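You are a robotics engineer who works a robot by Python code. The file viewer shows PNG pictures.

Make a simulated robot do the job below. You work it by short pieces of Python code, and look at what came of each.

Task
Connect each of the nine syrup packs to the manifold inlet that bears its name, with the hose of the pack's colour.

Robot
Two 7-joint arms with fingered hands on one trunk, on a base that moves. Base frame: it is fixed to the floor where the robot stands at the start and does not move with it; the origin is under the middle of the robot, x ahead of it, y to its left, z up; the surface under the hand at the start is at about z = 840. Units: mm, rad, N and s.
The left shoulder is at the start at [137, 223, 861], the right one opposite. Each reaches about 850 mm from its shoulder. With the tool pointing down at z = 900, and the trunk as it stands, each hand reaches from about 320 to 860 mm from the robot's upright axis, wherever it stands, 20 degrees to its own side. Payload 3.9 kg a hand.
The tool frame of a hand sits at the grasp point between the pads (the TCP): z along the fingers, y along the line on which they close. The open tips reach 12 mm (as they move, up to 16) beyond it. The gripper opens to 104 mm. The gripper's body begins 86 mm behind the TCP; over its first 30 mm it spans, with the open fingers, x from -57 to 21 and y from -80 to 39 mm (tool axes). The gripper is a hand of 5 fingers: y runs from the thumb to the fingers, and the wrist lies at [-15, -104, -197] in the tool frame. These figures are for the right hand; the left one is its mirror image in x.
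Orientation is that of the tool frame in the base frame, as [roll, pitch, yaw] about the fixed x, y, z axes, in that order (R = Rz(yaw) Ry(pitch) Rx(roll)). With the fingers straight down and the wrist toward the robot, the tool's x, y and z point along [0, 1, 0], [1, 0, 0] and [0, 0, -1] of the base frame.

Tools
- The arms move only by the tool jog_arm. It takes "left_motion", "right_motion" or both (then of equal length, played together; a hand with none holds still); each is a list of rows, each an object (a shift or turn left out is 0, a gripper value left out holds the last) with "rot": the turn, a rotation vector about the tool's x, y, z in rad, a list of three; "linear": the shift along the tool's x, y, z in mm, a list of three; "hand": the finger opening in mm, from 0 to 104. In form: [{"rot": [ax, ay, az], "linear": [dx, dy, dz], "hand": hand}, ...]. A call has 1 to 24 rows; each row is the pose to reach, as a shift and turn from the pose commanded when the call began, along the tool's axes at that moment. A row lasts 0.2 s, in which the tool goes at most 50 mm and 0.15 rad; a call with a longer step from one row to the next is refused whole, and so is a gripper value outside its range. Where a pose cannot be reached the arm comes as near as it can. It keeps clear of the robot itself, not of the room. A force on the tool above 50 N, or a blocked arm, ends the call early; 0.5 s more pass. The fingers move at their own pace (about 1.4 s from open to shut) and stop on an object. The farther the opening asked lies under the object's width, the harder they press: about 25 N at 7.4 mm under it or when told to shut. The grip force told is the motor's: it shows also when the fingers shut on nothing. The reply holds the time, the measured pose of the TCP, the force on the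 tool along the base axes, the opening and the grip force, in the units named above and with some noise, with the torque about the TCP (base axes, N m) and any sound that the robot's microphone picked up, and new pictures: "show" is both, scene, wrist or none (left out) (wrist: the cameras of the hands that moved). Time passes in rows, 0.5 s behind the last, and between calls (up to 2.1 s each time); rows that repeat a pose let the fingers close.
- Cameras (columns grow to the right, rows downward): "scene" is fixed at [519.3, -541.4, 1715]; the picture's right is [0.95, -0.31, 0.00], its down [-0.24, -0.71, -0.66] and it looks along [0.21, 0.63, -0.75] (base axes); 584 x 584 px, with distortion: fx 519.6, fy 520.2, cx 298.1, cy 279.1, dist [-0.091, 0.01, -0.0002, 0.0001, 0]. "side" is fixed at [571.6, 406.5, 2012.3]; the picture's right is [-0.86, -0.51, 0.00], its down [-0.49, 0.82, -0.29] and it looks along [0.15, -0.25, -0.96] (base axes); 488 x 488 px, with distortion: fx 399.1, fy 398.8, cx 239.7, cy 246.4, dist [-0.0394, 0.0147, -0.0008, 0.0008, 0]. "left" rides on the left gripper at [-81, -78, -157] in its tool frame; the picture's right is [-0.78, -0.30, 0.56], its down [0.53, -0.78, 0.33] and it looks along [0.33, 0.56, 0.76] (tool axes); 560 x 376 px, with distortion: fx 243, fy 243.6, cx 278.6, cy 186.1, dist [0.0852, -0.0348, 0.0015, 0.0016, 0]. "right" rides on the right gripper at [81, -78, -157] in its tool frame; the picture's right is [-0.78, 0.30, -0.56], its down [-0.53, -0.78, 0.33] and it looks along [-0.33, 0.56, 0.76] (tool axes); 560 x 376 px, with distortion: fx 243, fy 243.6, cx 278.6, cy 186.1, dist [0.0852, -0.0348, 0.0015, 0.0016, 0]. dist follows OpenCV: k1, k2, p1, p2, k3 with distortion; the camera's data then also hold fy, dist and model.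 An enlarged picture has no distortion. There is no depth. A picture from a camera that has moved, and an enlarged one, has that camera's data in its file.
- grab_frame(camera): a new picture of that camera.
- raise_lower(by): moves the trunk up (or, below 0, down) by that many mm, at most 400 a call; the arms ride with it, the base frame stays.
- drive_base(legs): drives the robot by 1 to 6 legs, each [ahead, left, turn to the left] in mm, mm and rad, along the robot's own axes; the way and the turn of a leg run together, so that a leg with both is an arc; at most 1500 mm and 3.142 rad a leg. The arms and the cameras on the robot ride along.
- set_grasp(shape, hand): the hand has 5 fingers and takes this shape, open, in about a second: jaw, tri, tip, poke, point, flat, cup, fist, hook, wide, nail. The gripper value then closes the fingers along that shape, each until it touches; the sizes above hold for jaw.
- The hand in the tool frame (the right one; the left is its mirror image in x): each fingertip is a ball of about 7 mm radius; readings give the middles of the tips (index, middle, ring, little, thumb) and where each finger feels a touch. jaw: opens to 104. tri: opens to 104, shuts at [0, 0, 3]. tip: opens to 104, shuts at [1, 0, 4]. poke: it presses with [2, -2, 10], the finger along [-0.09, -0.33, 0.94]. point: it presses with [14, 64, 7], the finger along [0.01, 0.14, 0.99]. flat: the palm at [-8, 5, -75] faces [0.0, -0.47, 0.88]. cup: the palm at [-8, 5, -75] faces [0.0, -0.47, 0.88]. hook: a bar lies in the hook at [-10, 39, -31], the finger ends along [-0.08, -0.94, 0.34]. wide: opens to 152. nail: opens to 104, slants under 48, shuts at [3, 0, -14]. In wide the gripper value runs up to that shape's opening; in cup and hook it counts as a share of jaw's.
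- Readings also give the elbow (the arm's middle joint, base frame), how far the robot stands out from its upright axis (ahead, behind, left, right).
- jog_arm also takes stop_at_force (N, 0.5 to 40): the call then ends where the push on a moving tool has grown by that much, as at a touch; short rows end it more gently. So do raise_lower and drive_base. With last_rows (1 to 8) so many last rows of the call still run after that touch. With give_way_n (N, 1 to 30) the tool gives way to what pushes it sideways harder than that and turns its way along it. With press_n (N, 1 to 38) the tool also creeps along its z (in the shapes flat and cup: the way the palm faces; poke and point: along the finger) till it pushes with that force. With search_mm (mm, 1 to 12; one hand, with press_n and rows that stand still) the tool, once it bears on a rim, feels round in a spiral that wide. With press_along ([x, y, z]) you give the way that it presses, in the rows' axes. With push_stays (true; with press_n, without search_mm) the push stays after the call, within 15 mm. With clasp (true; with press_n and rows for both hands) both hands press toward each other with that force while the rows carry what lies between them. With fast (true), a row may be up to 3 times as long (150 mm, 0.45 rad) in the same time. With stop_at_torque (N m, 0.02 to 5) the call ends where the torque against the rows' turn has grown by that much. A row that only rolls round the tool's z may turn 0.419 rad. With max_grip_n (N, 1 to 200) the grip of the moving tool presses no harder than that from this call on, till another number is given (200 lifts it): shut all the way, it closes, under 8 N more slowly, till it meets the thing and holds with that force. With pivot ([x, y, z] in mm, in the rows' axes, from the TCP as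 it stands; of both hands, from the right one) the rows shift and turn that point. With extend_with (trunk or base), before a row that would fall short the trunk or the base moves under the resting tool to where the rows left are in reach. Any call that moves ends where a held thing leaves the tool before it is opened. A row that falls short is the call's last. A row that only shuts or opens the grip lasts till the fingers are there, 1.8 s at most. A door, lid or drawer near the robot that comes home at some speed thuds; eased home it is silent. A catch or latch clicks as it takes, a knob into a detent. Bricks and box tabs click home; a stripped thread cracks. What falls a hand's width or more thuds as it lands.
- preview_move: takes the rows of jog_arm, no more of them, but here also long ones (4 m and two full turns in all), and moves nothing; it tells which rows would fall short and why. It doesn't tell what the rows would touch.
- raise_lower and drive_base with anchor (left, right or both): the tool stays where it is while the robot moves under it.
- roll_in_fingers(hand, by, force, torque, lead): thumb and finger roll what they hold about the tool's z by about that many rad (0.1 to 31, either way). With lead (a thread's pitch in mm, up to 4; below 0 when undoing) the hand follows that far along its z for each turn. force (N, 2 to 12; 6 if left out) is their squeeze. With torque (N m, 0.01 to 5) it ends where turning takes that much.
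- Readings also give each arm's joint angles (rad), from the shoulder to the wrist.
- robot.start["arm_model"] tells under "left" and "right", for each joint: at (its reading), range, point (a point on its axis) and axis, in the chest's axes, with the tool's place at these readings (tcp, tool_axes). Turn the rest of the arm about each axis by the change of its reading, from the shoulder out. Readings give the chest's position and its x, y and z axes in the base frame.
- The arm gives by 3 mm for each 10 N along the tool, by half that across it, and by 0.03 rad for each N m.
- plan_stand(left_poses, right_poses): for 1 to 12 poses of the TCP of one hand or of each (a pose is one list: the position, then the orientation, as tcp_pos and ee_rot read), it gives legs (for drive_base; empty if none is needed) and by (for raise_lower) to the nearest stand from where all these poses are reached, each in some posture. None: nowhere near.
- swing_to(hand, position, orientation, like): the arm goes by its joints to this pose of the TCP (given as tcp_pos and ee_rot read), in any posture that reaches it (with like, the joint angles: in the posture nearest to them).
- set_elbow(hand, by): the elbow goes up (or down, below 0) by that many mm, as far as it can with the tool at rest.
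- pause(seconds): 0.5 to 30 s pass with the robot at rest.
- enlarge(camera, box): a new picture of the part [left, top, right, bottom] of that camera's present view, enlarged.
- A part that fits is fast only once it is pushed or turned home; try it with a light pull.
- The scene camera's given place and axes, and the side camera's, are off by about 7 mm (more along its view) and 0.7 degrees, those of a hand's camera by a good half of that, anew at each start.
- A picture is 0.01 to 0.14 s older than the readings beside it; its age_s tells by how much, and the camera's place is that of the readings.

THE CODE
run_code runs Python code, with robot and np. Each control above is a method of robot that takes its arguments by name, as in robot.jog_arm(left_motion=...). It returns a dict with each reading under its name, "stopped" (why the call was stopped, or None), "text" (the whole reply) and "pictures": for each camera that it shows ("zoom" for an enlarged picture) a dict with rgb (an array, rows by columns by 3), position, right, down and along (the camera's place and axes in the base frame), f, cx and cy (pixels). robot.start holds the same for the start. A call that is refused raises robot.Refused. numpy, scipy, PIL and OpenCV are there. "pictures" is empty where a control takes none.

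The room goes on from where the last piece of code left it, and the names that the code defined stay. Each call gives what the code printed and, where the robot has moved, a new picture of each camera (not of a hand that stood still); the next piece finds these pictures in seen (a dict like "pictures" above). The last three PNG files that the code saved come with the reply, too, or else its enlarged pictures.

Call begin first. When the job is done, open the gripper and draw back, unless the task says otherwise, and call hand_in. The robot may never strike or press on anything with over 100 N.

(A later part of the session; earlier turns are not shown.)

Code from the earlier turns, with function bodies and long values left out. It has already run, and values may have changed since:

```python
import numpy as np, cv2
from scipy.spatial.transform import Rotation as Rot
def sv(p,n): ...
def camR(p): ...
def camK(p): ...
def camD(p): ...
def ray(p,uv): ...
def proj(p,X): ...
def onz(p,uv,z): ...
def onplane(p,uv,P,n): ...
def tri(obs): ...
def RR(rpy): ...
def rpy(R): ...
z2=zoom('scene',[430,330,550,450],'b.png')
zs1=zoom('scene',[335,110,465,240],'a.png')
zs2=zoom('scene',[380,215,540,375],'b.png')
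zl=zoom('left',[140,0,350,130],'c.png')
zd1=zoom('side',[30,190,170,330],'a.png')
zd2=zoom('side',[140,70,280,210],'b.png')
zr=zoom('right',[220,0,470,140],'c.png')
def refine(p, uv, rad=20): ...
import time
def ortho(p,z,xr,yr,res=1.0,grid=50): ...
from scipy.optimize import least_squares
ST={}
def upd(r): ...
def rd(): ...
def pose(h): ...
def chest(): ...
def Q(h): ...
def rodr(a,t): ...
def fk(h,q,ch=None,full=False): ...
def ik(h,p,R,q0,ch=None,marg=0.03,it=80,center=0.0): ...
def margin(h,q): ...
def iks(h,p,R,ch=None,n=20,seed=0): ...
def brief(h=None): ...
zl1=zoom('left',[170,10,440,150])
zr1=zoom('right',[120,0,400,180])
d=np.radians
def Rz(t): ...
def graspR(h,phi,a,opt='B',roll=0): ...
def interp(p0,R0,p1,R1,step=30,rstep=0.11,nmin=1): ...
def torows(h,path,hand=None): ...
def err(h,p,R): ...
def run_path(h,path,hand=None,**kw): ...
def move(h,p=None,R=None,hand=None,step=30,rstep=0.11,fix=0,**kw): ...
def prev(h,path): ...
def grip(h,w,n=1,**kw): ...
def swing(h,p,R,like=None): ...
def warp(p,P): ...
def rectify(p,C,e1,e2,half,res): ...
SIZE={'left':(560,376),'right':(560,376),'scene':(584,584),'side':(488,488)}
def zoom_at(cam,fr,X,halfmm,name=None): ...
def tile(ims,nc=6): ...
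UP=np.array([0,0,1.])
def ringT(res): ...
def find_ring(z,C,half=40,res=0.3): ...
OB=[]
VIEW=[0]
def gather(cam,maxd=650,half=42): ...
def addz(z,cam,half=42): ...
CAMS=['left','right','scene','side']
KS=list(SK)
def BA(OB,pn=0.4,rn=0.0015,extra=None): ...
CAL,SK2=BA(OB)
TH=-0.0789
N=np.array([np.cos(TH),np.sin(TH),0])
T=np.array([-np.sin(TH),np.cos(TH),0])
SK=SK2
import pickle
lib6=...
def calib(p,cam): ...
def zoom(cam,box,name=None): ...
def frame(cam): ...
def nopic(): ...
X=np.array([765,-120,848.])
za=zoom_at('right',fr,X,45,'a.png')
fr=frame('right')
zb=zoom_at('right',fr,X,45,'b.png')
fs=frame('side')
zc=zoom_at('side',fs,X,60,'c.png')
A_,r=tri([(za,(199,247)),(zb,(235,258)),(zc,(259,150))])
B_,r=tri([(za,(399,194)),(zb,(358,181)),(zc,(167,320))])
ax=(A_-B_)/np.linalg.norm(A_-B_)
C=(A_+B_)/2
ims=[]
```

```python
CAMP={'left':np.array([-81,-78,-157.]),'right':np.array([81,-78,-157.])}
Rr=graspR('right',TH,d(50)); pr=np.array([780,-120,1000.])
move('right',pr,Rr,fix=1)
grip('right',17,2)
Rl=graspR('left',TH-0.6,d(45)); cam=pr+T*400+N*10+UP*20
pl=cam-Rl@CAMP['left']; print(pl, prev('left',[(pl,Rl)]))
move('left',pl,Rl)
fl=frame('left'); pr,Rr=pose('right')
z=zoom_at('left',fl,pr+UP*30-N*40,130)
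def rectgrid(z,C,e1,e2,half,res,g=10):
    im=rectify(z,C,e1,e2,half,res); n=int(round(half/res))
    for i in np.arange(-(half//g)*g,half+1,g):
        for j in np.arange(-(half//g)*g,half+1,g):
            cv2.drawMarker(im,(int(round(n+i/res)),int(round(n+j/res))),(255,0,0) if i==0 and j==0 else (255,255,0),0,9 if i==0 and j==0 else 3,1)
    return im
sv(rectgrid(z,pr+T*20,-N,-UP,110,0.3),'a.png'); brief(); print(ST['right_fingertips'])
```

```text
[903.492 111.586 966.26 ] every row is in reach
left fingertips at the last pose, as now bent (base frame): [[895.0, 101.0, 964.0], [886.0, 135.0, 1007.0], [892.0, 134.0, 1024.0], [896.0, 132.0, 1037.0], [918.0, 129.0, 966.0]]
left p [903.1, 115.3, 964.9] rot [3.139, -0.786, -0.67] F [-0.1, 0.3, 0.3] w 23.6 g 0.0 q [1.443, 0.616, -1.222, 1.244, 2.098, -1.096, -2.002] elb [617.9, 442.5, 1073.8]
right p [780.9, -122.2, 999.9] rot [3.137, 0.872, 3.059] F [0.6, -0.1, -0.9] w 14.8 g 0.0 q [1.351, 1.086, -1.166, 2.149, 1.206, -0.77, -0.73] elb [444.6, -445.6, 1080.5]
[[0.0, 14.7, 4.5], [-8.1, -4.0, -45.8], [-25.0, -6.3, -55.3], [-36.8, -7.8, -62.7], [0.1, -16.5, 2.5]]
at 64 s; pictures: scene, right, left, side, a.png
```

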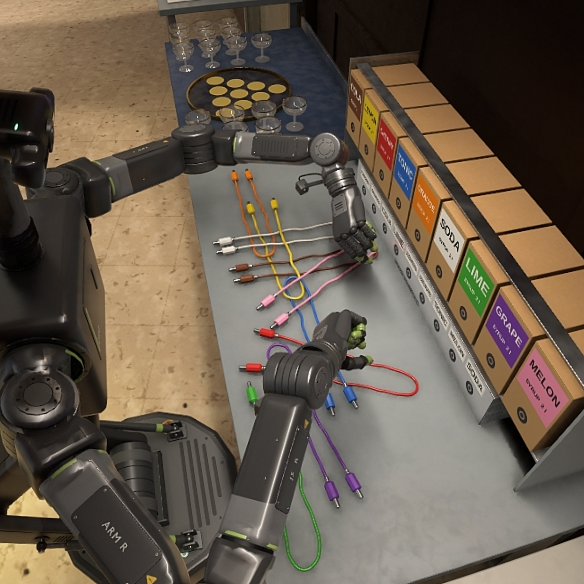

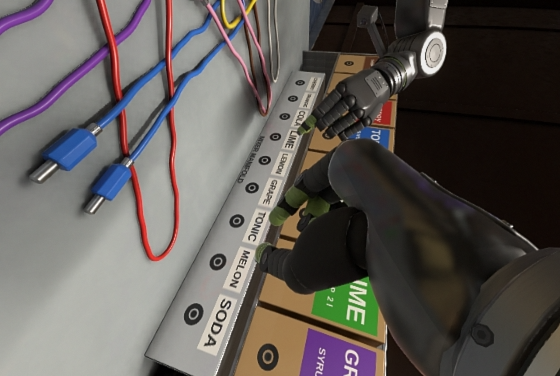

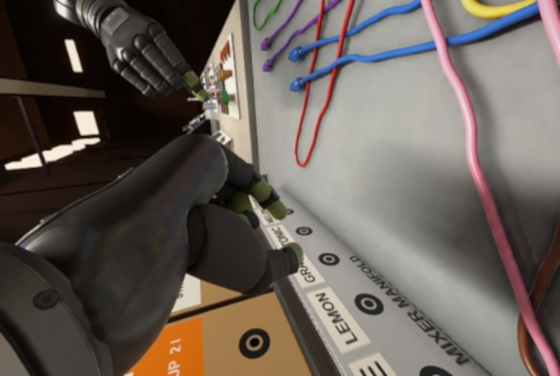

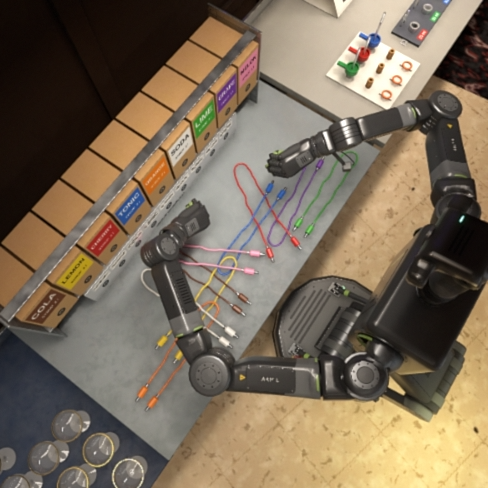

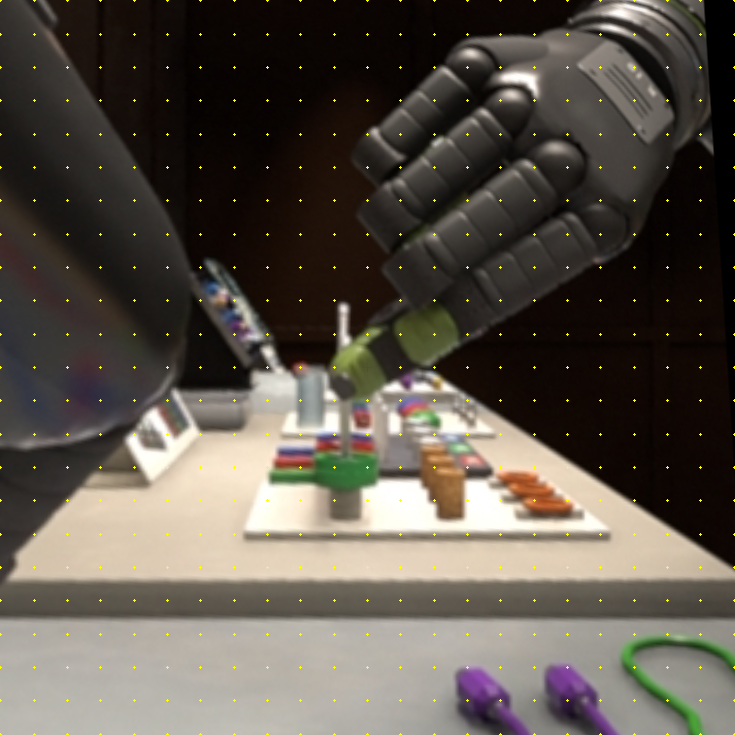

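```python
lib7=r'''
from scipy.optimize import minimize
from scipy.ndimage import map_coordinates, gaussian_filter
ZT=839.7; ZA=ZT+8.4
def axv(phi,pit=0): return np.array([np.cos(phi)*np.cos(pit),np.sin(phi)*np.cos(pit),np.sin(pit)])
_an=np.linspace(0,2*np.pi,24,endpoint=False)
def rings(F,a,prof):
    e1=np.cross(a,[0.1,0.05,1]); e1/=np.linalg.norm(e1); e2=np.cross(a,e1)
    c=np.cos(_an)[:,None]*e1+np.sin(_an)[:,None]*e2
    return np.concatenate([F+a*s+c*r for s,r in prof])
BODY=[(0,7.6),(-1.2,8.75),(-27,8.75),(-32,4.8)]; PIN=[(0,4),(14,4),(15,3)]; FER=[(-32,4.2),(-39.5,4.2)]
def pj(z,X):
    Xc=(X-z['position'])@camR(z).T; return Xc[:,:2]/Xc[:,2:]*z['f']+[z['cx'],z['cy']]
def hull(z,F,a,prof):
    u=pj(z,rings(F,a,prof)).astype(np.float32); return cv2.convexHull(u)[:,0].astype(float)
def samp(H,n):
    H2=np.vstack([H,H[:1]]); L=np.r_[0,np.cumsum(np.linalg.norm(np.diff(H2,axis=0),axis=1))]
    t=(np.arange(n)+0.5)/n*L[-1]; P=np.c_[np.interp(t,L,H2[:,0]),np.interp(t,L,H2[:,1])]
    tg=np.roll(P,-1,0)-np.roll(P,1,0); nn=np.c_[tg[:,1],-tg[:,0]]; nn/=np.linalg.norm(nn,axis=1)[:,None]+1e-9
    if ((P-P.mean(0))*nn).sum()<0: nn=-nn
    return P,nn
HUE={'red':(358,14,.55,.12),'orange':(22,11,.66,.3),'yellow':(50,10,.6,.3),'green':(112,18,.5,.1),'blue':(217,18,.45,.1),'purple':(278,22,.4,.08),'pink':(338,20,.22,.3),'brown':(17,11,.45,.05)}
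def cprob(rgb,col):
    h=cv2.cvtColor(cv2.GaussianBlur(rgb,(0,0),0.8).astype(np.float32)/255,cv2.COLOR_RGB2HSV); sg=lambda x:1/(1+np.exp(-np.clip(x,-30,30)))
    if col=='white':
        bg=np.percentile(h[...,2],55); return sg((h[...,2]-min(max(bg*1.13,0.5),0.72))/0.02)*sg((0.3-h[...,1])/0.03)
    h0,dh,s0,v0=HUE[col]; dd=np.abs((h[...,0]-h0+180)%360-180)
    return sg((dh-dd)/2)*sg((h[...,1]-s0*0.85)/0.04)*sg((h[...,2]-v0)/0.02)
def bil(im,P): return map_coordinates(im,[P[:,1],P[:,0]],order=1,mode='nearest')
def fitplug(zs,col,F0,a0,sdp=(6,6,1),sda=(0.2,0.06),pinw=0.5,axes=None,sigs=(2.0,0.8,0.3)):
    # F front face centre, a pin direction; parameters about body centre
    axes=np.eye(3) if axes is None else axes
    C0=F0-a0*16; e1=np.cross(axes[:,2],a0); e1/=np.linalg.norm(e1); e2=np.cross(a0,e1)
    def un(x):
        a=a0+e1*x[3]/25+e2*x[4]/25; a=a/np.linalg.norm(a); return C0+axes@x[:3]+a*16,a
    sd=np.r_[sdp,np.array(sda)*25]; x=np.zeros(5)
    Ps=[cprob(z['rgb'],col) for z in zs]; sc=[z['f']/((C0-z['position'])@z['along']) for z in zs]
    for sig in sigs:
        Pb=[gaussian_filter(P,sig*s) for P,s in zip(Ps,sc)]
        Lb=[gaussian_filter(np.log(z['rgb'].astype(np.float32)+25),(0.25*s,0.25*s,0)) for z,s in zip(zs,sc)]
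        def cost(x,det=False):
            F,a=un(x); c=[]
            for z,P,L,s in zip(zs,Pb,Lb,sc):
                H=hull(z,F,a,BODY); p,n=samp(H,70); dl=max(sig,0.4)*s
                v=(bil(P,p-n*dl)-bil(P,p+n*dl)).mean()
                if sig<1 and pinw:
                    p,n=samp(hull(z,F,a,PIN),40); ok=np.array([cv2.pointPolygonTest(H.astype(np.float32),(float(q[0]),float(q[1])),False)<0 for q in p])
                    g=np.sqrt(sum((bil(L[...,k],p-n*0.4*s)-bil(L[...,k],p+n*0.4*s))**2 for k in range(3)))
                    v+=pinw*(np.tanh(g/0.7)*ok).mean()
                c.append(v)
            if det: return np.array(c)
            return -sum(c)+0.01*((x/sd)**2).sum()
        s=minimize(cost,x,method='Nelder-Mead',options=dict(initial_simplex=x+np.vstack([np.zeros(5),np.diag(np.minimum(sd,sig*1.2))]),xatol=0.03,fatol=1e-4,maxfev=350)); x=s.x
    F,a=un(x); return F,a,cost(x,True)
def overlay(z,F,a,res=0.22,L=42,Wd=24,extra=None):
    C=F-a*12; v=C-z['position']; v/=np.linalg.norm(v); e2=np.cross(v,a); e2/=np.linalg.norm(e2); e1=np.cross(e2,v)
    s=np.arange(-L,L,res); t=np.arange(-Wd,Wd,res)
    im=warp(z,C+s[None,:,None]*e1+t[:,None,None]*e2)
    def to(X):
        dd=X-z['position']; Y=z['position']+dd*(((C-z['position'])@v)/(dd@v))[:,None]-C
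        return np.c_[(Y@e1+L)/res,(Y@e2+Wd)/res]
    for prof in (BODY,PIN,FER):
        H=cv2.convexHull(to(rings(F,a,prof)).astype(np.float32))[:,0]; p,_=samp(H.astype(float),46 if prof is BODY else 20)
        for q in p: cv2.circle(im,(int(round(q[0])),int(round(q[1]))),1,(0,255,255),-1)
    if extra is not None:
        for q in to(np.atleast_2d(extra)): cv2.drawMarker(im,(int(round(q[0])),int(round(q[1]))),(255,0,255),0,9,1)
    cv2.putText(im,z.get('cam',''),(2,12),0,0.45,(255,255,0),1)
    return im
def looks(cams,X,half=50):
    zs=[]
    for c in cams:
        z=zoom_at(c,frame(c),X,half)
        if z is not None: zs.append(z)
    return zs
'''
open('lib7.py','w').write(lib7); exec(lib7)
move('left',[760,480,1150],graspR('left',TH,d(45)))
move('right',[760,-400,1150],graspR('right',TH,d(45)))
def topview(cam,xr=(520,1050),yr=(-440,700),res=1.0,z=846,grid=50):
    # high resolution ortho mosaic from zooms
    fr=frame(cam); xs=np.arange(xr[1],xr[0],-res); ys=np.arange(yr[1],yr[0],-res); Y,X=np.meshgrid(ys,xs); P=np.stack([X,Y,np.full(X.shape,float(z))],-1)
    im=warp(fr,P); ny=max(1,int(round((yr[1]-yr[0])/400)))
    for j in np.array_split(np.arange(len(ys)),ny):
        Pj=P[:,j]; uv=proj(fr,Pj[::20,::20].reshape(-1,3)); W,H=SIZE[cam]
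        b=np.r_[np.maximum(uv.min(0)-8,0),np.minimum(uv.max(0)+8,[W,H])]
        w=warp(zoom(cam,b),Pj); m=w.max(2)>0; sub=im[:,j]; sub[m]=w[m]; im[:,j]=sub
    if grid:
        for gx in range(int(np.ceil(xr[0]/grid))*grid,int(xr[1]),grid):
            r_=int(round((xr[1]-gx)/res)); cv2.putText(im,str(gx),(0,r_+4),0,0.35,(0,255,255),1)
            for gy in range(int(np.ceil(yr[0]/grid))*grid,int(yr[1]),grid):
                cv2.drawMarker(im,(int(round((yr[1]-gy)/res)),r_),(0,255,255),0,3,1)
        for gy in range(int(np.ceil(yr[0]/grid))*grid,int(yr[1]),grid):
            cv2.putText(im,str(gy),(int(round((yr[1]-gy)/res))-12,10),0,0.35,(0,255,255),1)
    return im
sv(topview('side'),'a.png')
```

```text
SHORT left [5.784 0.01 ]
at 71 s; pictures: scene, right, left, side, a.png
```

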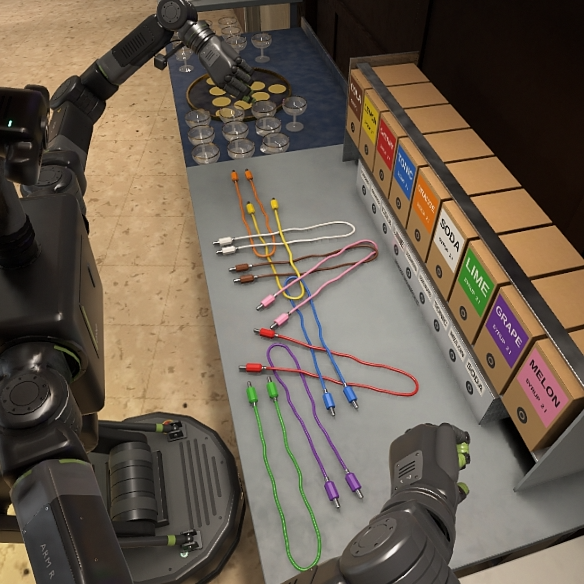

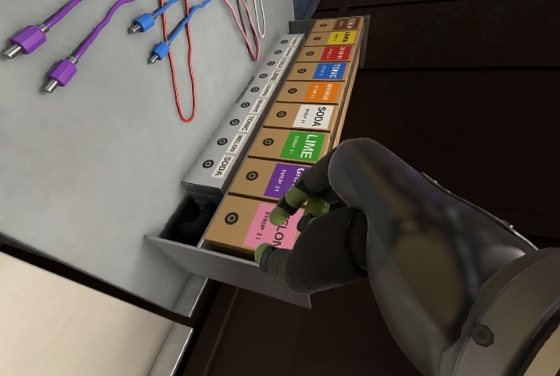

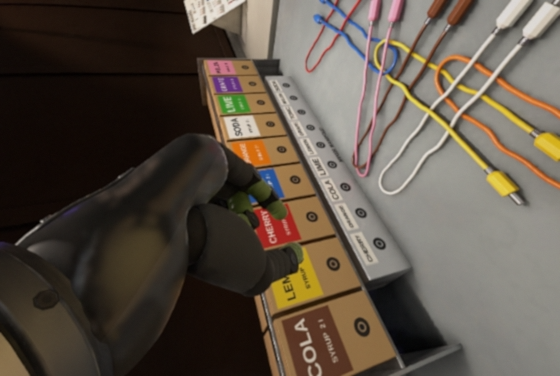

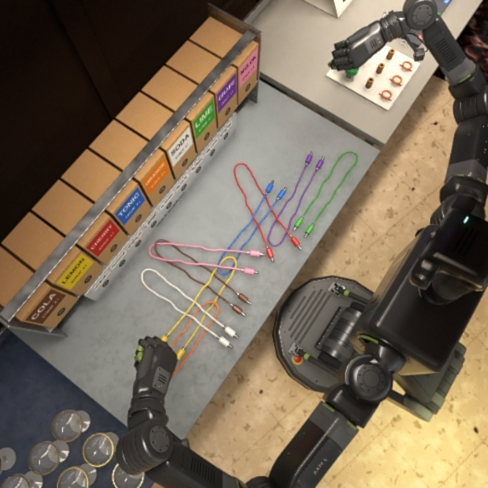

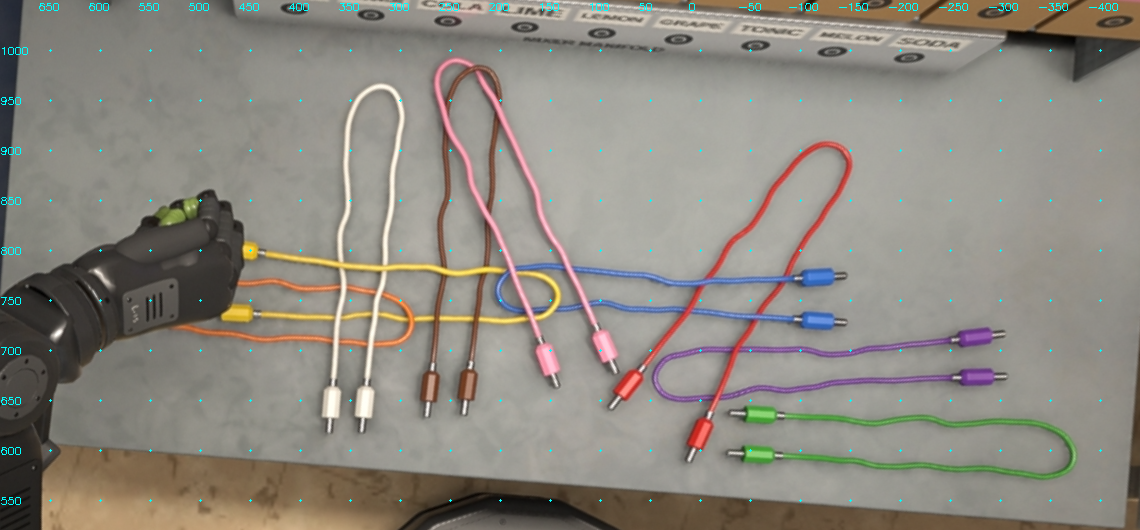

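```python
def locate(col,x,y,phi,cams=('scene','side'),z=None,sdp=(6,6,1.0),sda=(0.25,0.05),show='a.png'):
    a=axv(d(phi)); C=np.array([x,y,ZA if z is None else z]); zs=looks(cams,C,48)
    F,a,sc=fitplug(zs,col,C+a*16,a,sdp,sda)
    print(col,'F',F,'C',F-16*a,'phi %.1f pit %.1f'%(np.degrees(np.arctan2(a[1],a[0])),np.degrees(np.arcsin(a[2]))),sc)
    ims=[overlay(z_,F,a) for z_ in zs]
    if show: sv(tile(ims,3),show)
    return F,a,ims
t0=time.time(); al=[]
for c in [('green',596,-59,88),('green',636,-61,88),('white',647,369,178),('brown',664,270,175),('pink',691,153,198),('red',617,0,153)]:
    F,a,ims=locate(*c,show=None); al+=ims
print(time.time()-t0); sv(tile(al,4),'a.png')
```

```text
green F [596.311 -40.85  846.75 ] C [595.593 -56.83  846.434] phi 87.4 pit 1.1 [0.424 0.589]
green F [636.294 -42.914 846.78 ] C [635.743 -58.903 846.577] phi 88.0 pit 0.7 [0.444 0.533]
white F [632.703 370.639 846.988] C [648.654 369.442 847.342] phi 175.7 pit -1.3 [0.614 0.519]
brown F [648.512 272.422 847.071] C [664.377 270.42  847.627] phi 172.8 pit -2.0 [0.682 0.562]
pink F [676.545 148.908 846.668] C [691.265 154.799 848.815] phi -158.2 pit -7.7 [0.82  0.745]
red F [602.782   6.798 847.621] C [617.448   0.475 848.586] phi 156.7 pit -3.5 [0.833 0.728]
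28.36141872406006
at 71 s; pictures: a.png
```

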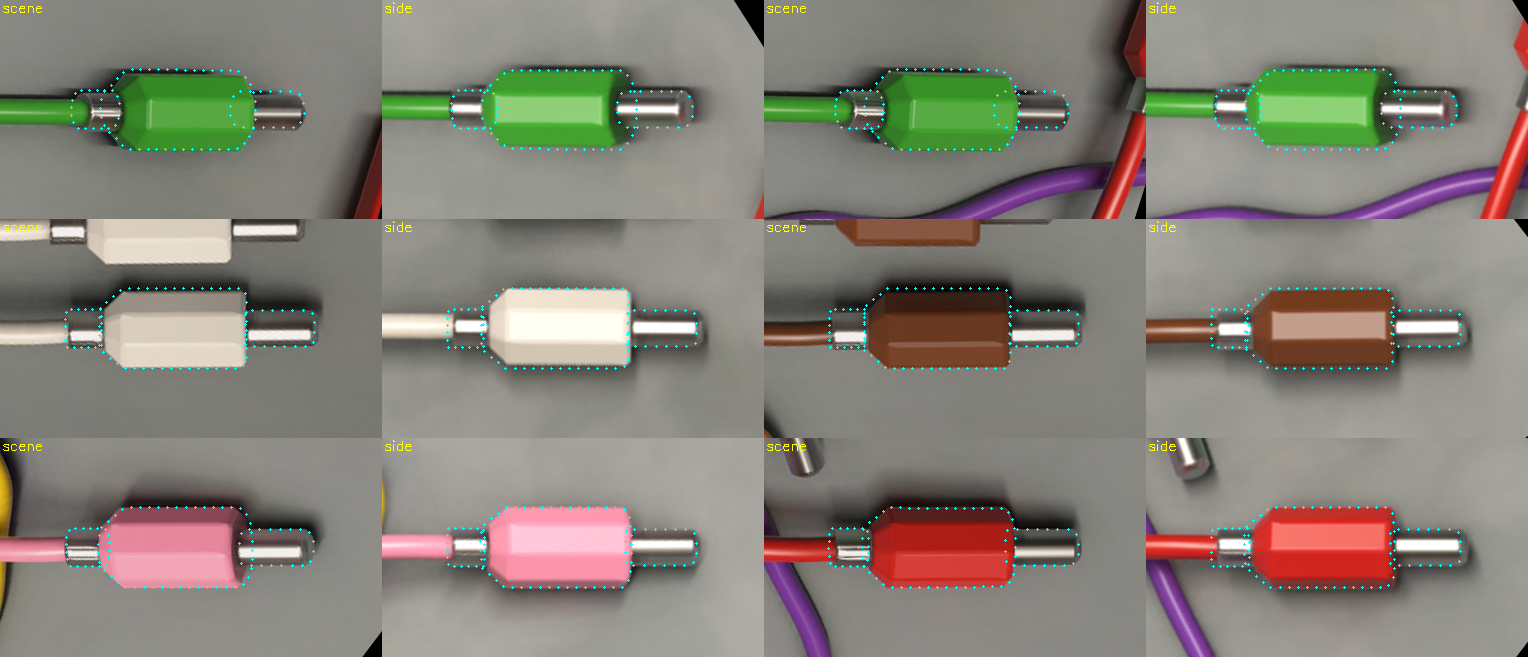

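```python
lib8=r'''
PZ=3.0
def gpose(h,F,a,tilt=45,opt='B',s=18,roll=0,z=None):
    R=graspR(h,np.arctan2(a[1],a[0]),d(tilt),opt,roll); G=F-a*s
    if z is not None: G=np.r_[G[:2],z]
    return G-R[:,2]*PZ,R
def mkpath(h,wps,start=None,step=30,rstep=0.11):
    p0,R0=pose(h) if start is None else start; out=[]
    for p,R in wps:
        p=np.array(p,float); out+=interp(p0,R0,p,R,step,rstep); p0,R0=p,R
    return out
def sim(h,path,q=None,ch=None,verbose=True):
    q=Q(h) if q is None else q; worst=9; we=0; wj=None; jump=0
    for i,(p,R) in enumerate(path):
        q2,e=ik(h,p,R,q,ch,center=0.15,it=40); jump=max(jump,np.abs(q2-q).max()); q=q2; m=margin(h,q)
        if m.min()<worst: worst=m.min(); wj=(i,int(m.argmin())+1)
        we=max(we,e)
    if verbose: print('sim: margin %.2f at'%worst,wj,'err %.3f jump %.2f'%(we,jump),'q',q,'elbow',fk(h,q,ch,True)[2][3])
    return q,worst,we
def prevw(h,wps):
    p0,R0=pose(h); path=[]
    for p,R in wps:
        path+=interp(p0,R0,np.array(p,float),R,400,1.2); p0,R0=np.array(p,float),R
    return prev(h,path).split('\n')[0]
'''
open('lib8.py','w').write(lib8); exec(lib8)
h='right'; F,a=np.array([596.3,-40.85,847]),axv(d(87.4))
pg,Rg=gpose(h,F,a)
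pi,Ri=gpose(h,SK['M_lime'],N)
wps=[(pg+[100,-50,200],graspR(h,d(50),d(45))),(pg+UP*70,Rg),(pg,Rg),(pg+UP*130+N*60,Rg),(pi-N*130+UP*100,Ri),(pi-N*30,Ri),(pi,Ri)]
for n in range(1,len(wps)+1): sim(h,mkpath(h,wps[:n]))
print(prevw(h,wps))
```

```text
sim: margin 0.47 at (10, 6) err 0.000 jump 0.09 q [ 1.138  0.877 -0.626  1.811  2.145 -1.538 -1.836] elbow [ 477.071 -413.736 1036.009]
sim: margin 0.32 at (16, 6) err 0.000 jump 0.09 q [ 1.012  0.808 -0.927  1.881  2.185 -1.686 -2.356] elbow [ 478.604 -395.045  996.816]
sim: margin 0.32 at (16, 6) err 0.000 jump 0.09 q [ 0.898  0.795 -0.982  1.815  2.063 -1.644 -2.503] elbow [ 464.43  -390.514  971.957]
sim: margin 0.21 at (24, 6) err 0.000 jump 0.09 q [ 1.243  0.711 -0.978  1.638  2.284 -1.799 -2.354] elbow [ 523.872 -373.803 1036.949]
sim: margin 0.21 at (24, 6) err 0.000 jump 0.18 q [ 1.438  0.051 -1.294  1.449  0.799 -0.975 -0.391] elbow [ 617.51  -176.185 1066.279]
sim: margin 0.21 at (24, 6) err 0.000 jump 0.18 q [ 1.348 -0.11  -1.33   0.847  1.011 -0.613 -0.835] elbow [ 609.767 -122.791 1038.292]
sim: margin 0.18 at (45, 2) err 0.000 jump 0.30 q [ 1.382 -0.224 -1.284  0.557  1.233 -0.563 -1.135] elbow [ 607.344  -86.252 1051.899]
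every row is in reach
at 71 s; pictures: scene, side
```

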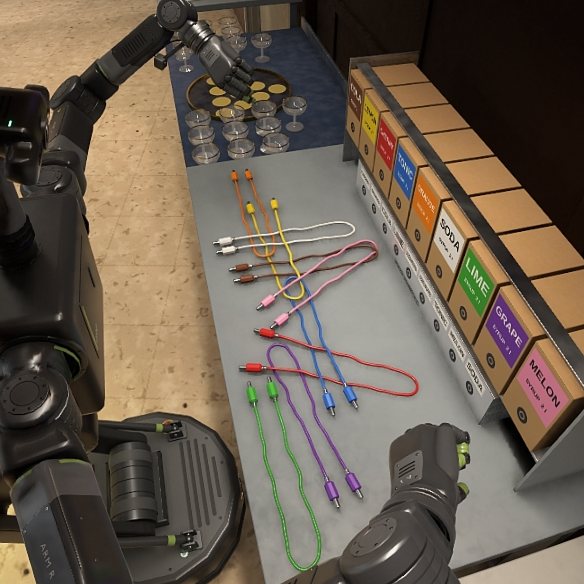

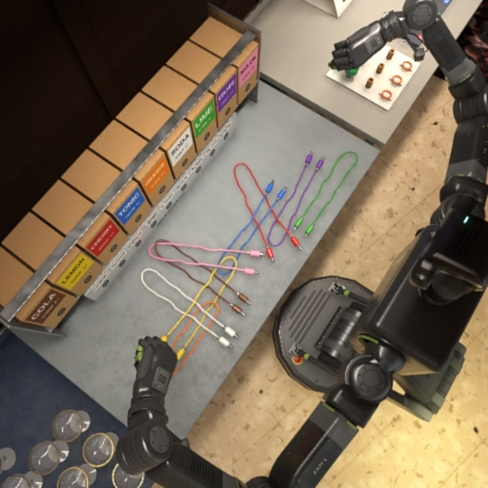

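```python
grip(h,28)
for p,R in wps[:2]: move(h,p,R)
move(h,pg+UP*35,Rg,fix=2); brief(h); print(ST['right_fingertips'])
F,a,ims=locate('green',595.6,-56.8,87.4,cams=('right','side'),sdp=(4,4,3))
```

```text
right p [596.0, -61.5, 883.7] rot [3.14, 0.788, -1.617] F [0.3, 0.2, 0.5] w 25.4 g 0.0 q [1.114, 0.874, -1.166, 1.868, 2.215, -1.557, -2.501] elb [481.0, -410.9, 1015.3]
[[0.6, 20.9, 4.1], [-8.1, -4.0, -45.8], [-25.0, -6.3, -55.3], [-36.8, -7.8, -62.7], [-0.8, -21.7, 2.9]]
green F [595.422 -41.757 847.496] C [594.987 -57.751 847.517] phi 88.4 pit -0.1 [0.449 0.56 ]
at 78 s; pictures: scene, right, side, a.png
```

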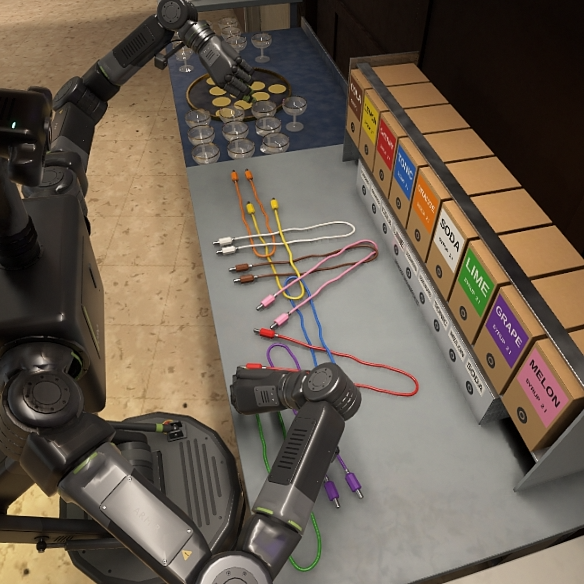

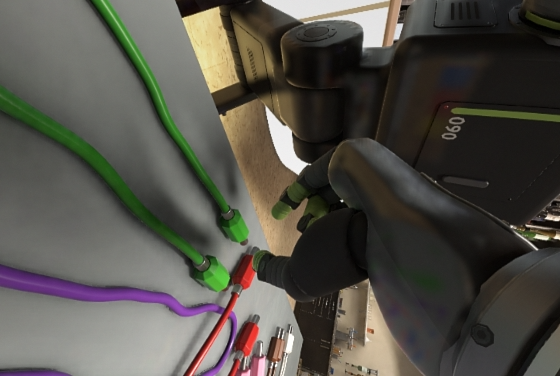

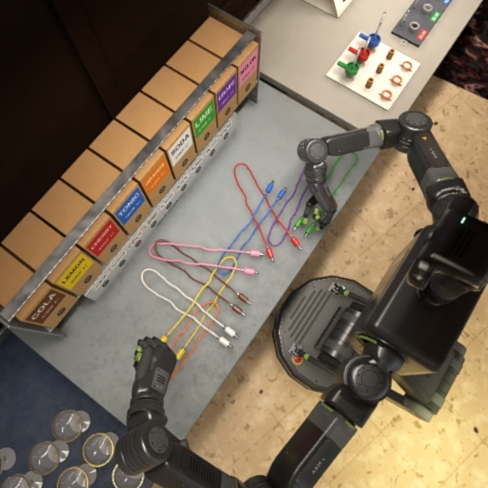

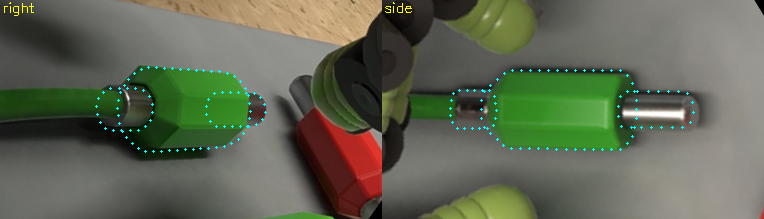

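```python
pg,Rg=gpose(h,F,a,z=848)
move(h,pg+UP*10,Rg,fix=1,stop_at_force=3); brief(h)
r=move(h,pg,Rg,step=3,stop_at_force=2.5); brief(h); print(pg)
r=rd(); print(r['text'][r['text'].find('right_tcp'):])
zs=looks(('right','side'),F-16*a,45); sv(tile([z['rgb'] for z in zs]),'a.png')
```

```text
right p [595.5, -60.1, 860.5] rot [3.136, 0.785, -1.601] F [0.3, 0.3, 0.4] w 25.4 g 0.1 q [1.073, 0.855, -1.182, 1.836, 2.173, -1.557, -2.546] elb [477.5, -403.4, 1008.7]
STOP stopped in row 4 (right hand): the force on the tool changed by as much as was asked; the commanded pose now lies on the row's line, as far along as the tool got
right p [594.2, -62.4, 849.8] rot [3.136, 0.785, -1.601] F [0.5, 1.0, 3.3] w 26.6 g 0.2 q [1.054, 0.857, -1.185, 1.827, 2.159, -1.555, -2.571] elb [476.8, -405.3, 1004.6]
STOPPED stopped in row 4 (right hand): the force on the tool changed by as much as was asked; the commanded pose now lies on the row's line, as far along as the tool got
[594.875 -61.871 850.121]
right_tcp_pos: [593.0, -62.0, 851.1]
right_ee_rot: [3.138, 0.785, -1.599]
right_wrist_force: [0.7, -0.8, 2.8]
right_mean force: [0.65, 0.48, 2.3]
right_torque: [0.04, -0.05, -0.02]
right_gripper_width: 27.2
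right_grasp_force: 0.0
right_shape: tip
right_fingertips: [[0.6, 20.9, 4.1], [-8.1, -4.0, -45.8], [-25.0, -6.3, -55.3], [-36.8, -7.8, -62.7], [-1.2, -21.7, 3.5]]
right_touch: [[3.1, 23.8, 12.4], -, -, -, [3.5, -25.2, 11.8]]
right_joint angles: [1.054, 0.859, -1.185, 1.831, 2.157, -1.552, -2.569]
right_elbow: [476.2, -405.3, 1005.9]
trunk travel left (down, up): [-244.0, 147.0]
robot x, y, heading: [282.5, 74.5, -0.069]
stands out: [493.0, 397.0, 616.0, 533.0]
chest position: [276.9, 72.7, 1128.8]
chest axes: [[0.9943, -0.0714, -0.0794], [0.0716, 0.9974, -0.0011], [0.0793, -0.0046, 0.9968]]
at 83 s; pictures: scene, right, side, a.png
```

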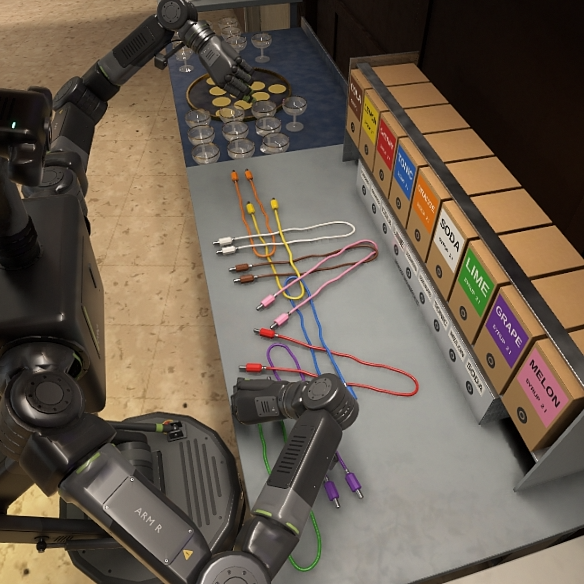

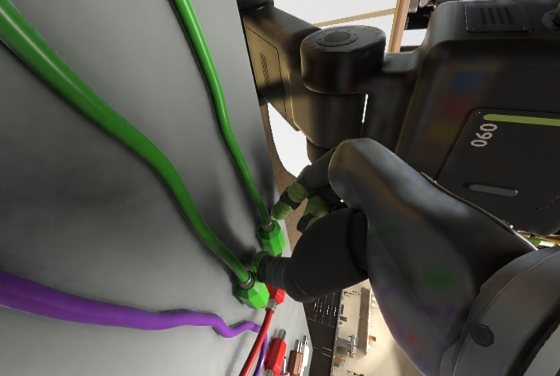

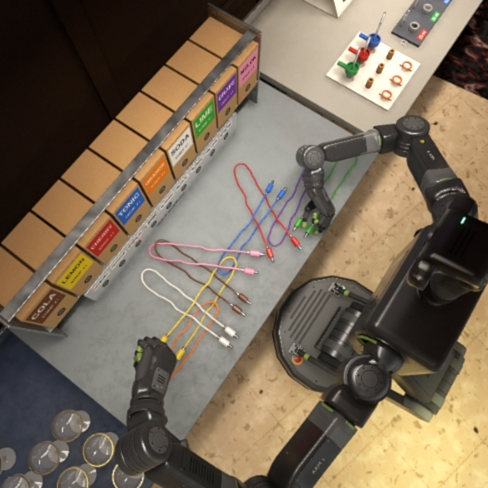

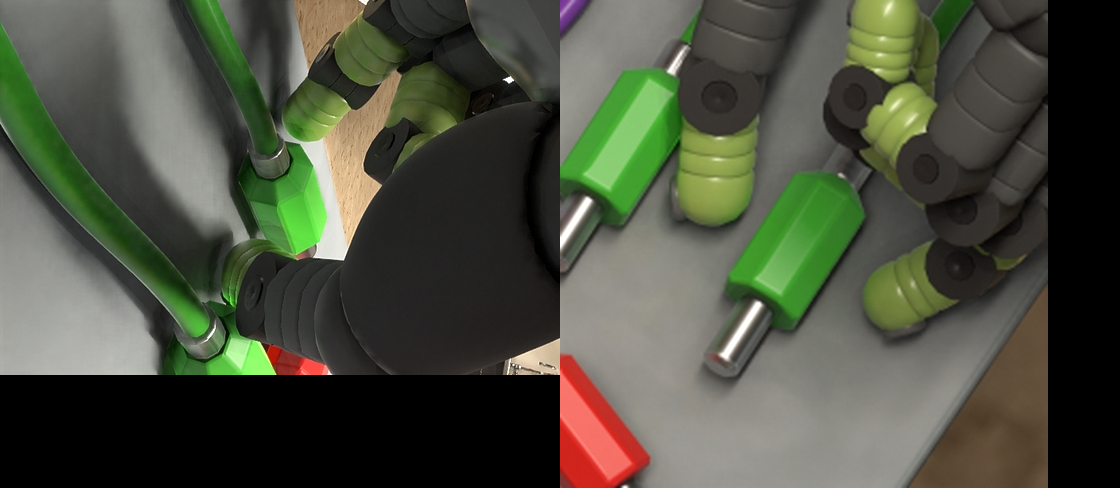

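```python
p0,R0=pose(h)
move(h,np.r_[pg[:2],851.8],Rg)
r=grip(h,0,2,max_grip_n=25); brief(h); print(ST['right_fingertips'],ST.get('right_touch'))
L=[]
for i in range(5): rd(); L.append(np.r_[ST['right_tcp_pos'],np.array(ST['right_ee_rot'])*1000,ST['right_wrist_force']])
print(np.array(L))
p0,R0=pose(h); Ft=R0.T@(F-p0); at=R0.T@a; print(Ft,at)
move(h,p0+UP*50,R0,step=10); brief(h); print(ST['right_fingertips'],ST.get('right_touch'))
def inhand(h,col,Ft,at,cams,show='a.png',sdp=(3,3,3),sda=(0.15,0.15)):
    rd(); p,R=pose(h); F=p+R@Ft; a=R@at
    zs=looks(cams,F-12*a,45)
    F2,a2,sc=fitplug(zs,col,F,a,sdp,sda)
    Ft2=R.T@(F2-p); at2=R.T@a2
    print('inhand F',Ft2,'a',at2,'tip',Ft2+15*at2,'world phi %.1f pit %.1f'%(np.degrees(np.arctan2(a2[1],a2[0])),np.degrees(np.arcsin(a2[2]))),sc)
    if show: sv(tile([overlay(z_,F2,a2) for z_ in zs],3),show)
    return Ft2,at2
Ft,at=inhand(h,'green',Ft,at,('right','side'))
```

```text
right p [595.3, -62.5, 851.7] rot [-3.138, 0.782, -1.604] F [-1.4, 0.1, 4.0] w 8.5 g 17.2 q [1.054, 0.86, -1.183, 1.833, 2.154, -1.546, -2.564] elb [474.9, -403.8, 1004.2]
[[-0.9, 14.1, 5.5], [-8.1, -4.0, -45.8], [-25.0, -6.3, -55.3], [-36.8, -7.8, -62.7], [-0.3, -15.5, 4.1]] [[2.1, 13.1, 11.3], None, None, None, [-0.1, -7.7, 3.9]]
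[[  595.4   -62.3   851.7 -3137.    784.  -1603.     -0.7     0.      2.8]
 [  595.5   -62.5   851.6 -3137.    782.  -1602.     -0.7    -0.4     3.1]
 [  595.5   -62.5   851.6 -3137.    782.  -1602.     -1.3    -0.7     4. ]
 [  595.5   -62.5   851.6 -3137.    782.  -1602.     -0.1    -0.1     3.7]
 [  595.5   -62.5   851.6 -3137.    782.  -1602.     -0.8     0.9     4.1]]
[-11.817   0.806  17.517] [-0.709  0.007  0.706]
right p [595.6, -61.1, 900.0] rot [-3.135, 0.782, -1.6] F [0.6, -0.3, 0.1] w 9.7 g 11.2 q [1.121, 0.871, -1.124, 1.888, 2.224, -1.585, -2.459] elb [482.6, -411.3, 1021.8]
[[1.4, 12.3, 5.3], [-7.5, -1.7, -58.9], [-24.9, -4.0, -65.9], [-36.8, -5.5, -70.7], [1.8, -14.4, 2.9]] [[1.5, 8.0, 4.1], None, None, None, [1.4, -9.1, 2.9]]
inhand F [-12.728   0.519  17.042] a [-0.722 -0.021  0.691] tip [-23.563   0.204  27.41 ] world phi 86.9 pit 1.1 [0.337 0.486]
at 89 s; pictures: scene, right, side, a.png
```

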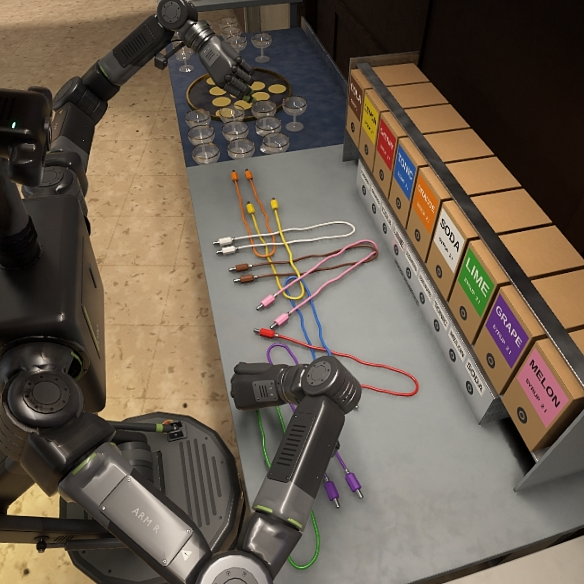

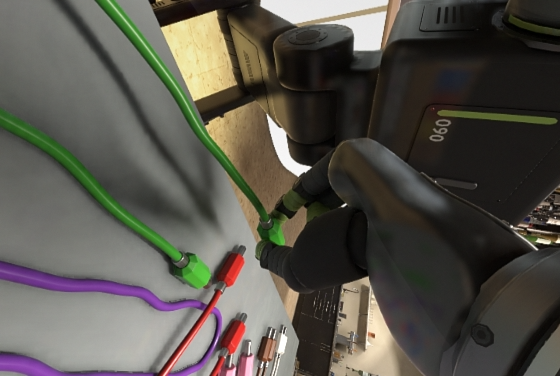

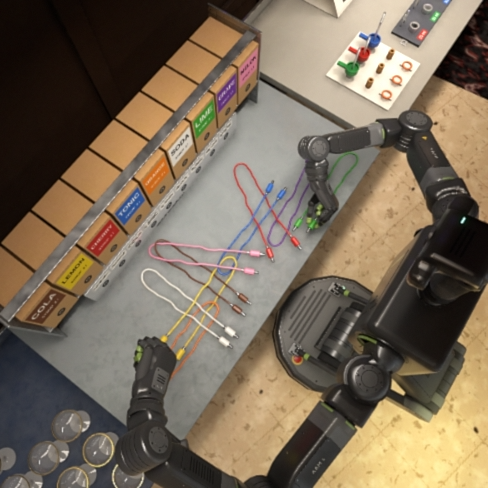

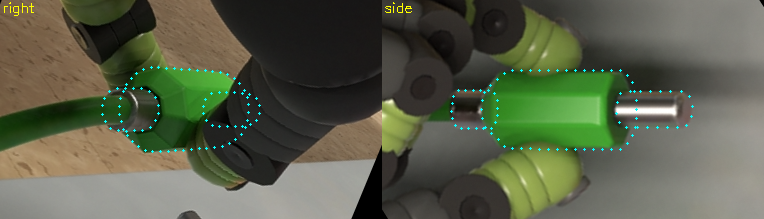

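```python
r=grip(h,0,5,max_grip_n=200); brief(h); print(ST['right_fingertips'],ST.get('right_touch')); print(r['text'][:100])
Ft,at=inhand(h,'green',Ft,at,('right','side'),show='b.png')
def plugpose(h,Ft,at,Fw,aw,Rnom):
    # tool pose nearest Rnom that puts plug face at Fw along aw
    a0=Rnom@at; v=np.cross(a0,aw); R=Rot.from_rotvec(v/np.linalg.norm(v)*np.arctan2(np.linalg.norm(v),a0@aw)).as_matrix()@Rnom
    return Fw-R@Ft,R
p0,R0=pose(h)
move(h,p0+UP*110+N*40,R0,stop_at_force=6)
Rn=graspR(h,TH,d(45)); p1,R1=plugpose(h,Ft,at,SK['M_lime']-N*200+UP*130-T*150,N,Rn)
move(h,p1,R1,stop_at_force=6); brief(h)
```

```text
right p [595.7, -60.9, 900.0] rot [-3.135, 0.782, -1.6] F [0.1, 0.6, 0.9] w 9.7 g 11.5 q [1.121, 0.871, -1.124, 1.888, 2.224, -1.585, -2.459] elb [482.7, -409.9, 1019.8]
[[1.4, 12.3, 5.3], [-7.5, -1.7, -58.9], [-24.9, -4.0, -65.9], [-36.8, -5.5, -70.7], [1.8, -14.4, 2.9]] [[1.0, 7.7, 4.8], None, None, None, [1.1, -8.8, 2.5]]
time_s: 89.7
left_tcp_pos: [760.9, 481.8, 1155.5]
left_ee_rot: [-3.132, -0.786, -0.093]
left_wrist_f
inhand F [-12.69    0.573  17.139] a [-0.722 -0.022  0.691] tip [-23.522   0.242  27.511] world phi 86.8 pit 1.1 [0.343 0.483]
SHORT right [4.328 0.   ]
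right p [777.2, 48.2, 1011.3] rot [3.14, 0.765, 3.09] F [0.0, -0.2, 0.4] w 8.5 g 11.4 q [1.552, 0.579, -1.333, 2.044, 0.991, -0.995, -0.281] elb [571.6, -338.2, 1103.0]
at 104 s; pictures: scene, right, side, b.png
```

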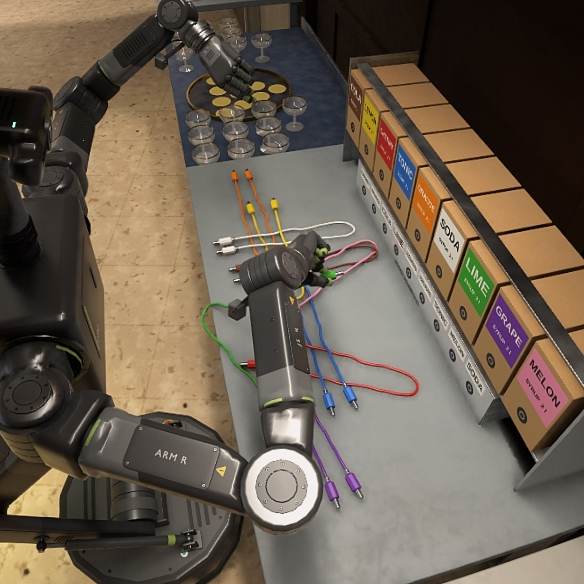

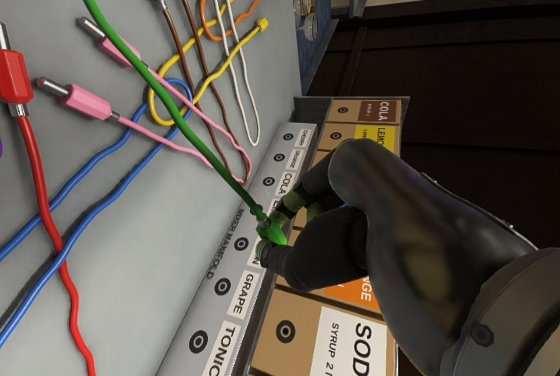

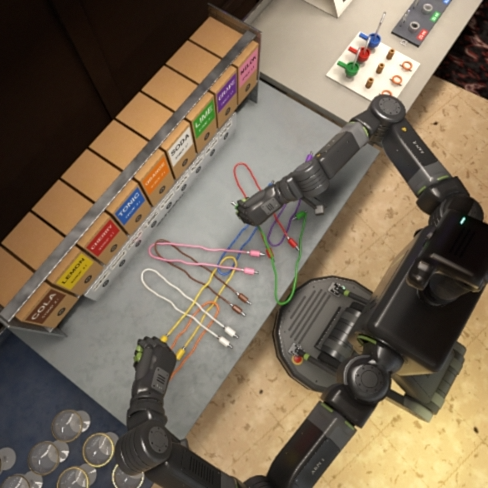

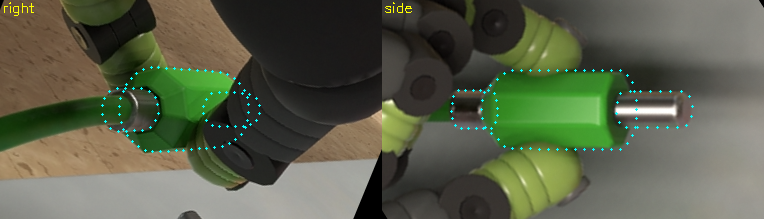

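```python
S=SK['M_lime']
p1,R1=plugpose(h,Ft,at,S-N*100+UP*60,N,Rn); move(h,p1,R1,stop_at_force=6)
p1,R1=plugpose(h,Ft,at,S-N*40,N,Rn); move(h,p1,R1,stop_at_force=4,fix=1); brief(h)
Ft,at=inhand(h,'green',Ft,at,('right','side','scene','left'),show='a.png')
sv(topview('side',xr=(450,1050),yr=(-440,400)),'b.png')
```

```text
right p [950.1, 185.1, 881.8] rot [3.14, 0.764, 3.081] F [0.8, 0.2, -0.4] w 8.6 g 11.2 q [1.412, -0.047, -1.461, 0.956, 1.082, -0.59, -0.731] elb [618.0, -144.6, 1050.2]
inhand F [-12.801   0.344  14.608] a [-0.787 -0.042  0.616] tip [-24.606  -0.283  23.841] world phi -5.8 pit 5.7 [0.264 0.126 0.29  0.168]
at 117 s; pictures: scene, right, side, a.png, b.png
```

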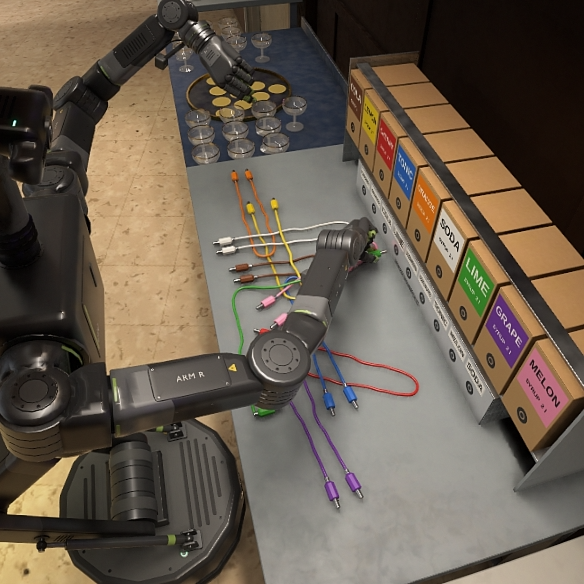

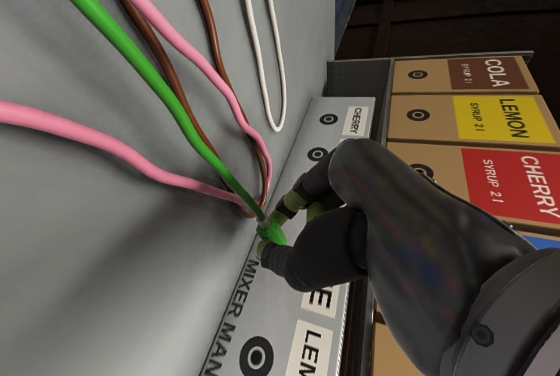

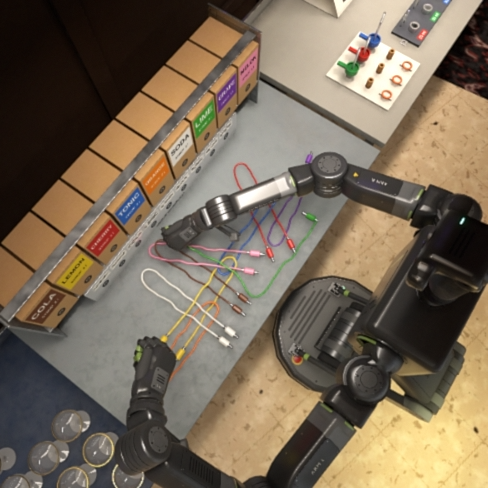

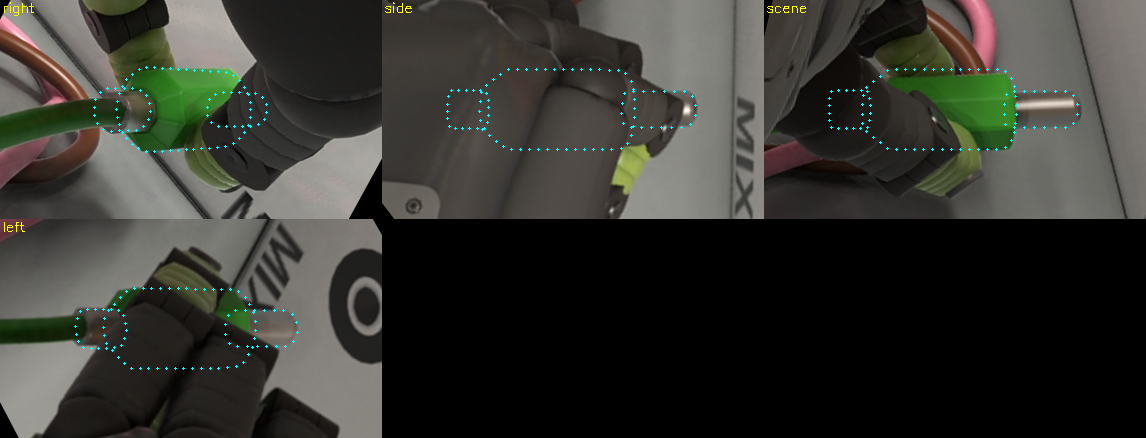

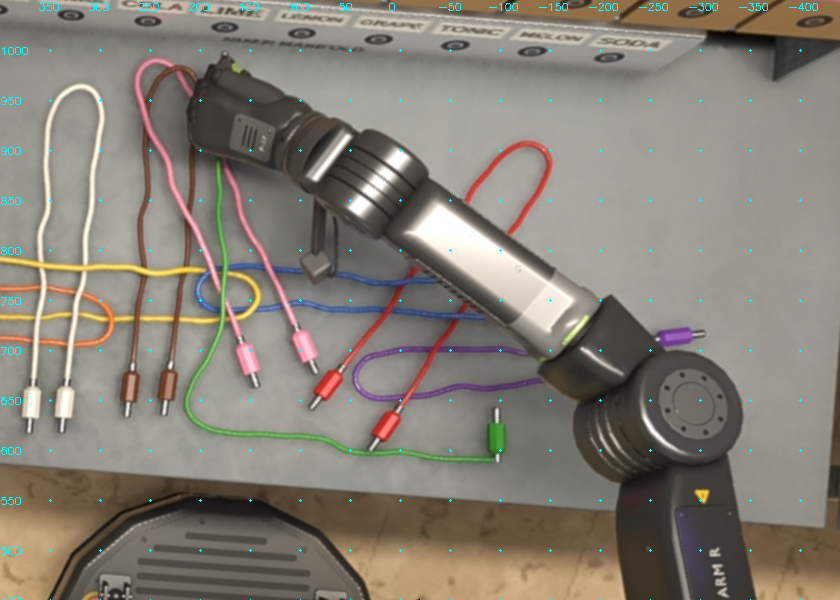

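```python
def tiperr(h,Ft,at,S):
    p,R=pose(h); t=p+R@(Ft+15*at)-S; a=R@at
    return np.array([t@N,t@T,t[2]]),np.degrees([a@T,a[2]])
p1,R1=plugpose(h,Ft,at,S-N*20,N,Rn); move(h,p1,R1,step=8,stop_at_force=4,fix=2); brief(h)
print(tiperr(h,Ft,at,S))
Ft,at=inhand(h,'green',Ft,at,('right','side','scene','left'),show='a.png')
print(tiperr(h,Ft,at,S))
```

```text
right p [970.2, 184.3, 884.0] rot [3.139, 0.663, 3.099] F [-0.4, -0.1, -0.7] w 8.5 g 11.2 q [1.447, -0.152, -1.407, 0.674, 1.431, -0.646, -1.087] elb [620.2, -109.6, 1066.8]
(array([-5.725, -0.013,  0.891]), array([-0.222, -0.048]))
inhand F [-12.12   -0.046  14.053] a [-0.783 -0.052  0.62 ] tip [-23.863  -0.832  23.352] world phi -5.3 pit -0.4 [0.229 0.032 0.271 0.245]
(array([-6.474, -0.777,  0.519]), array([-0.809, -0.391]))
at 121 s; pictures: scene, right, side, a.png
```

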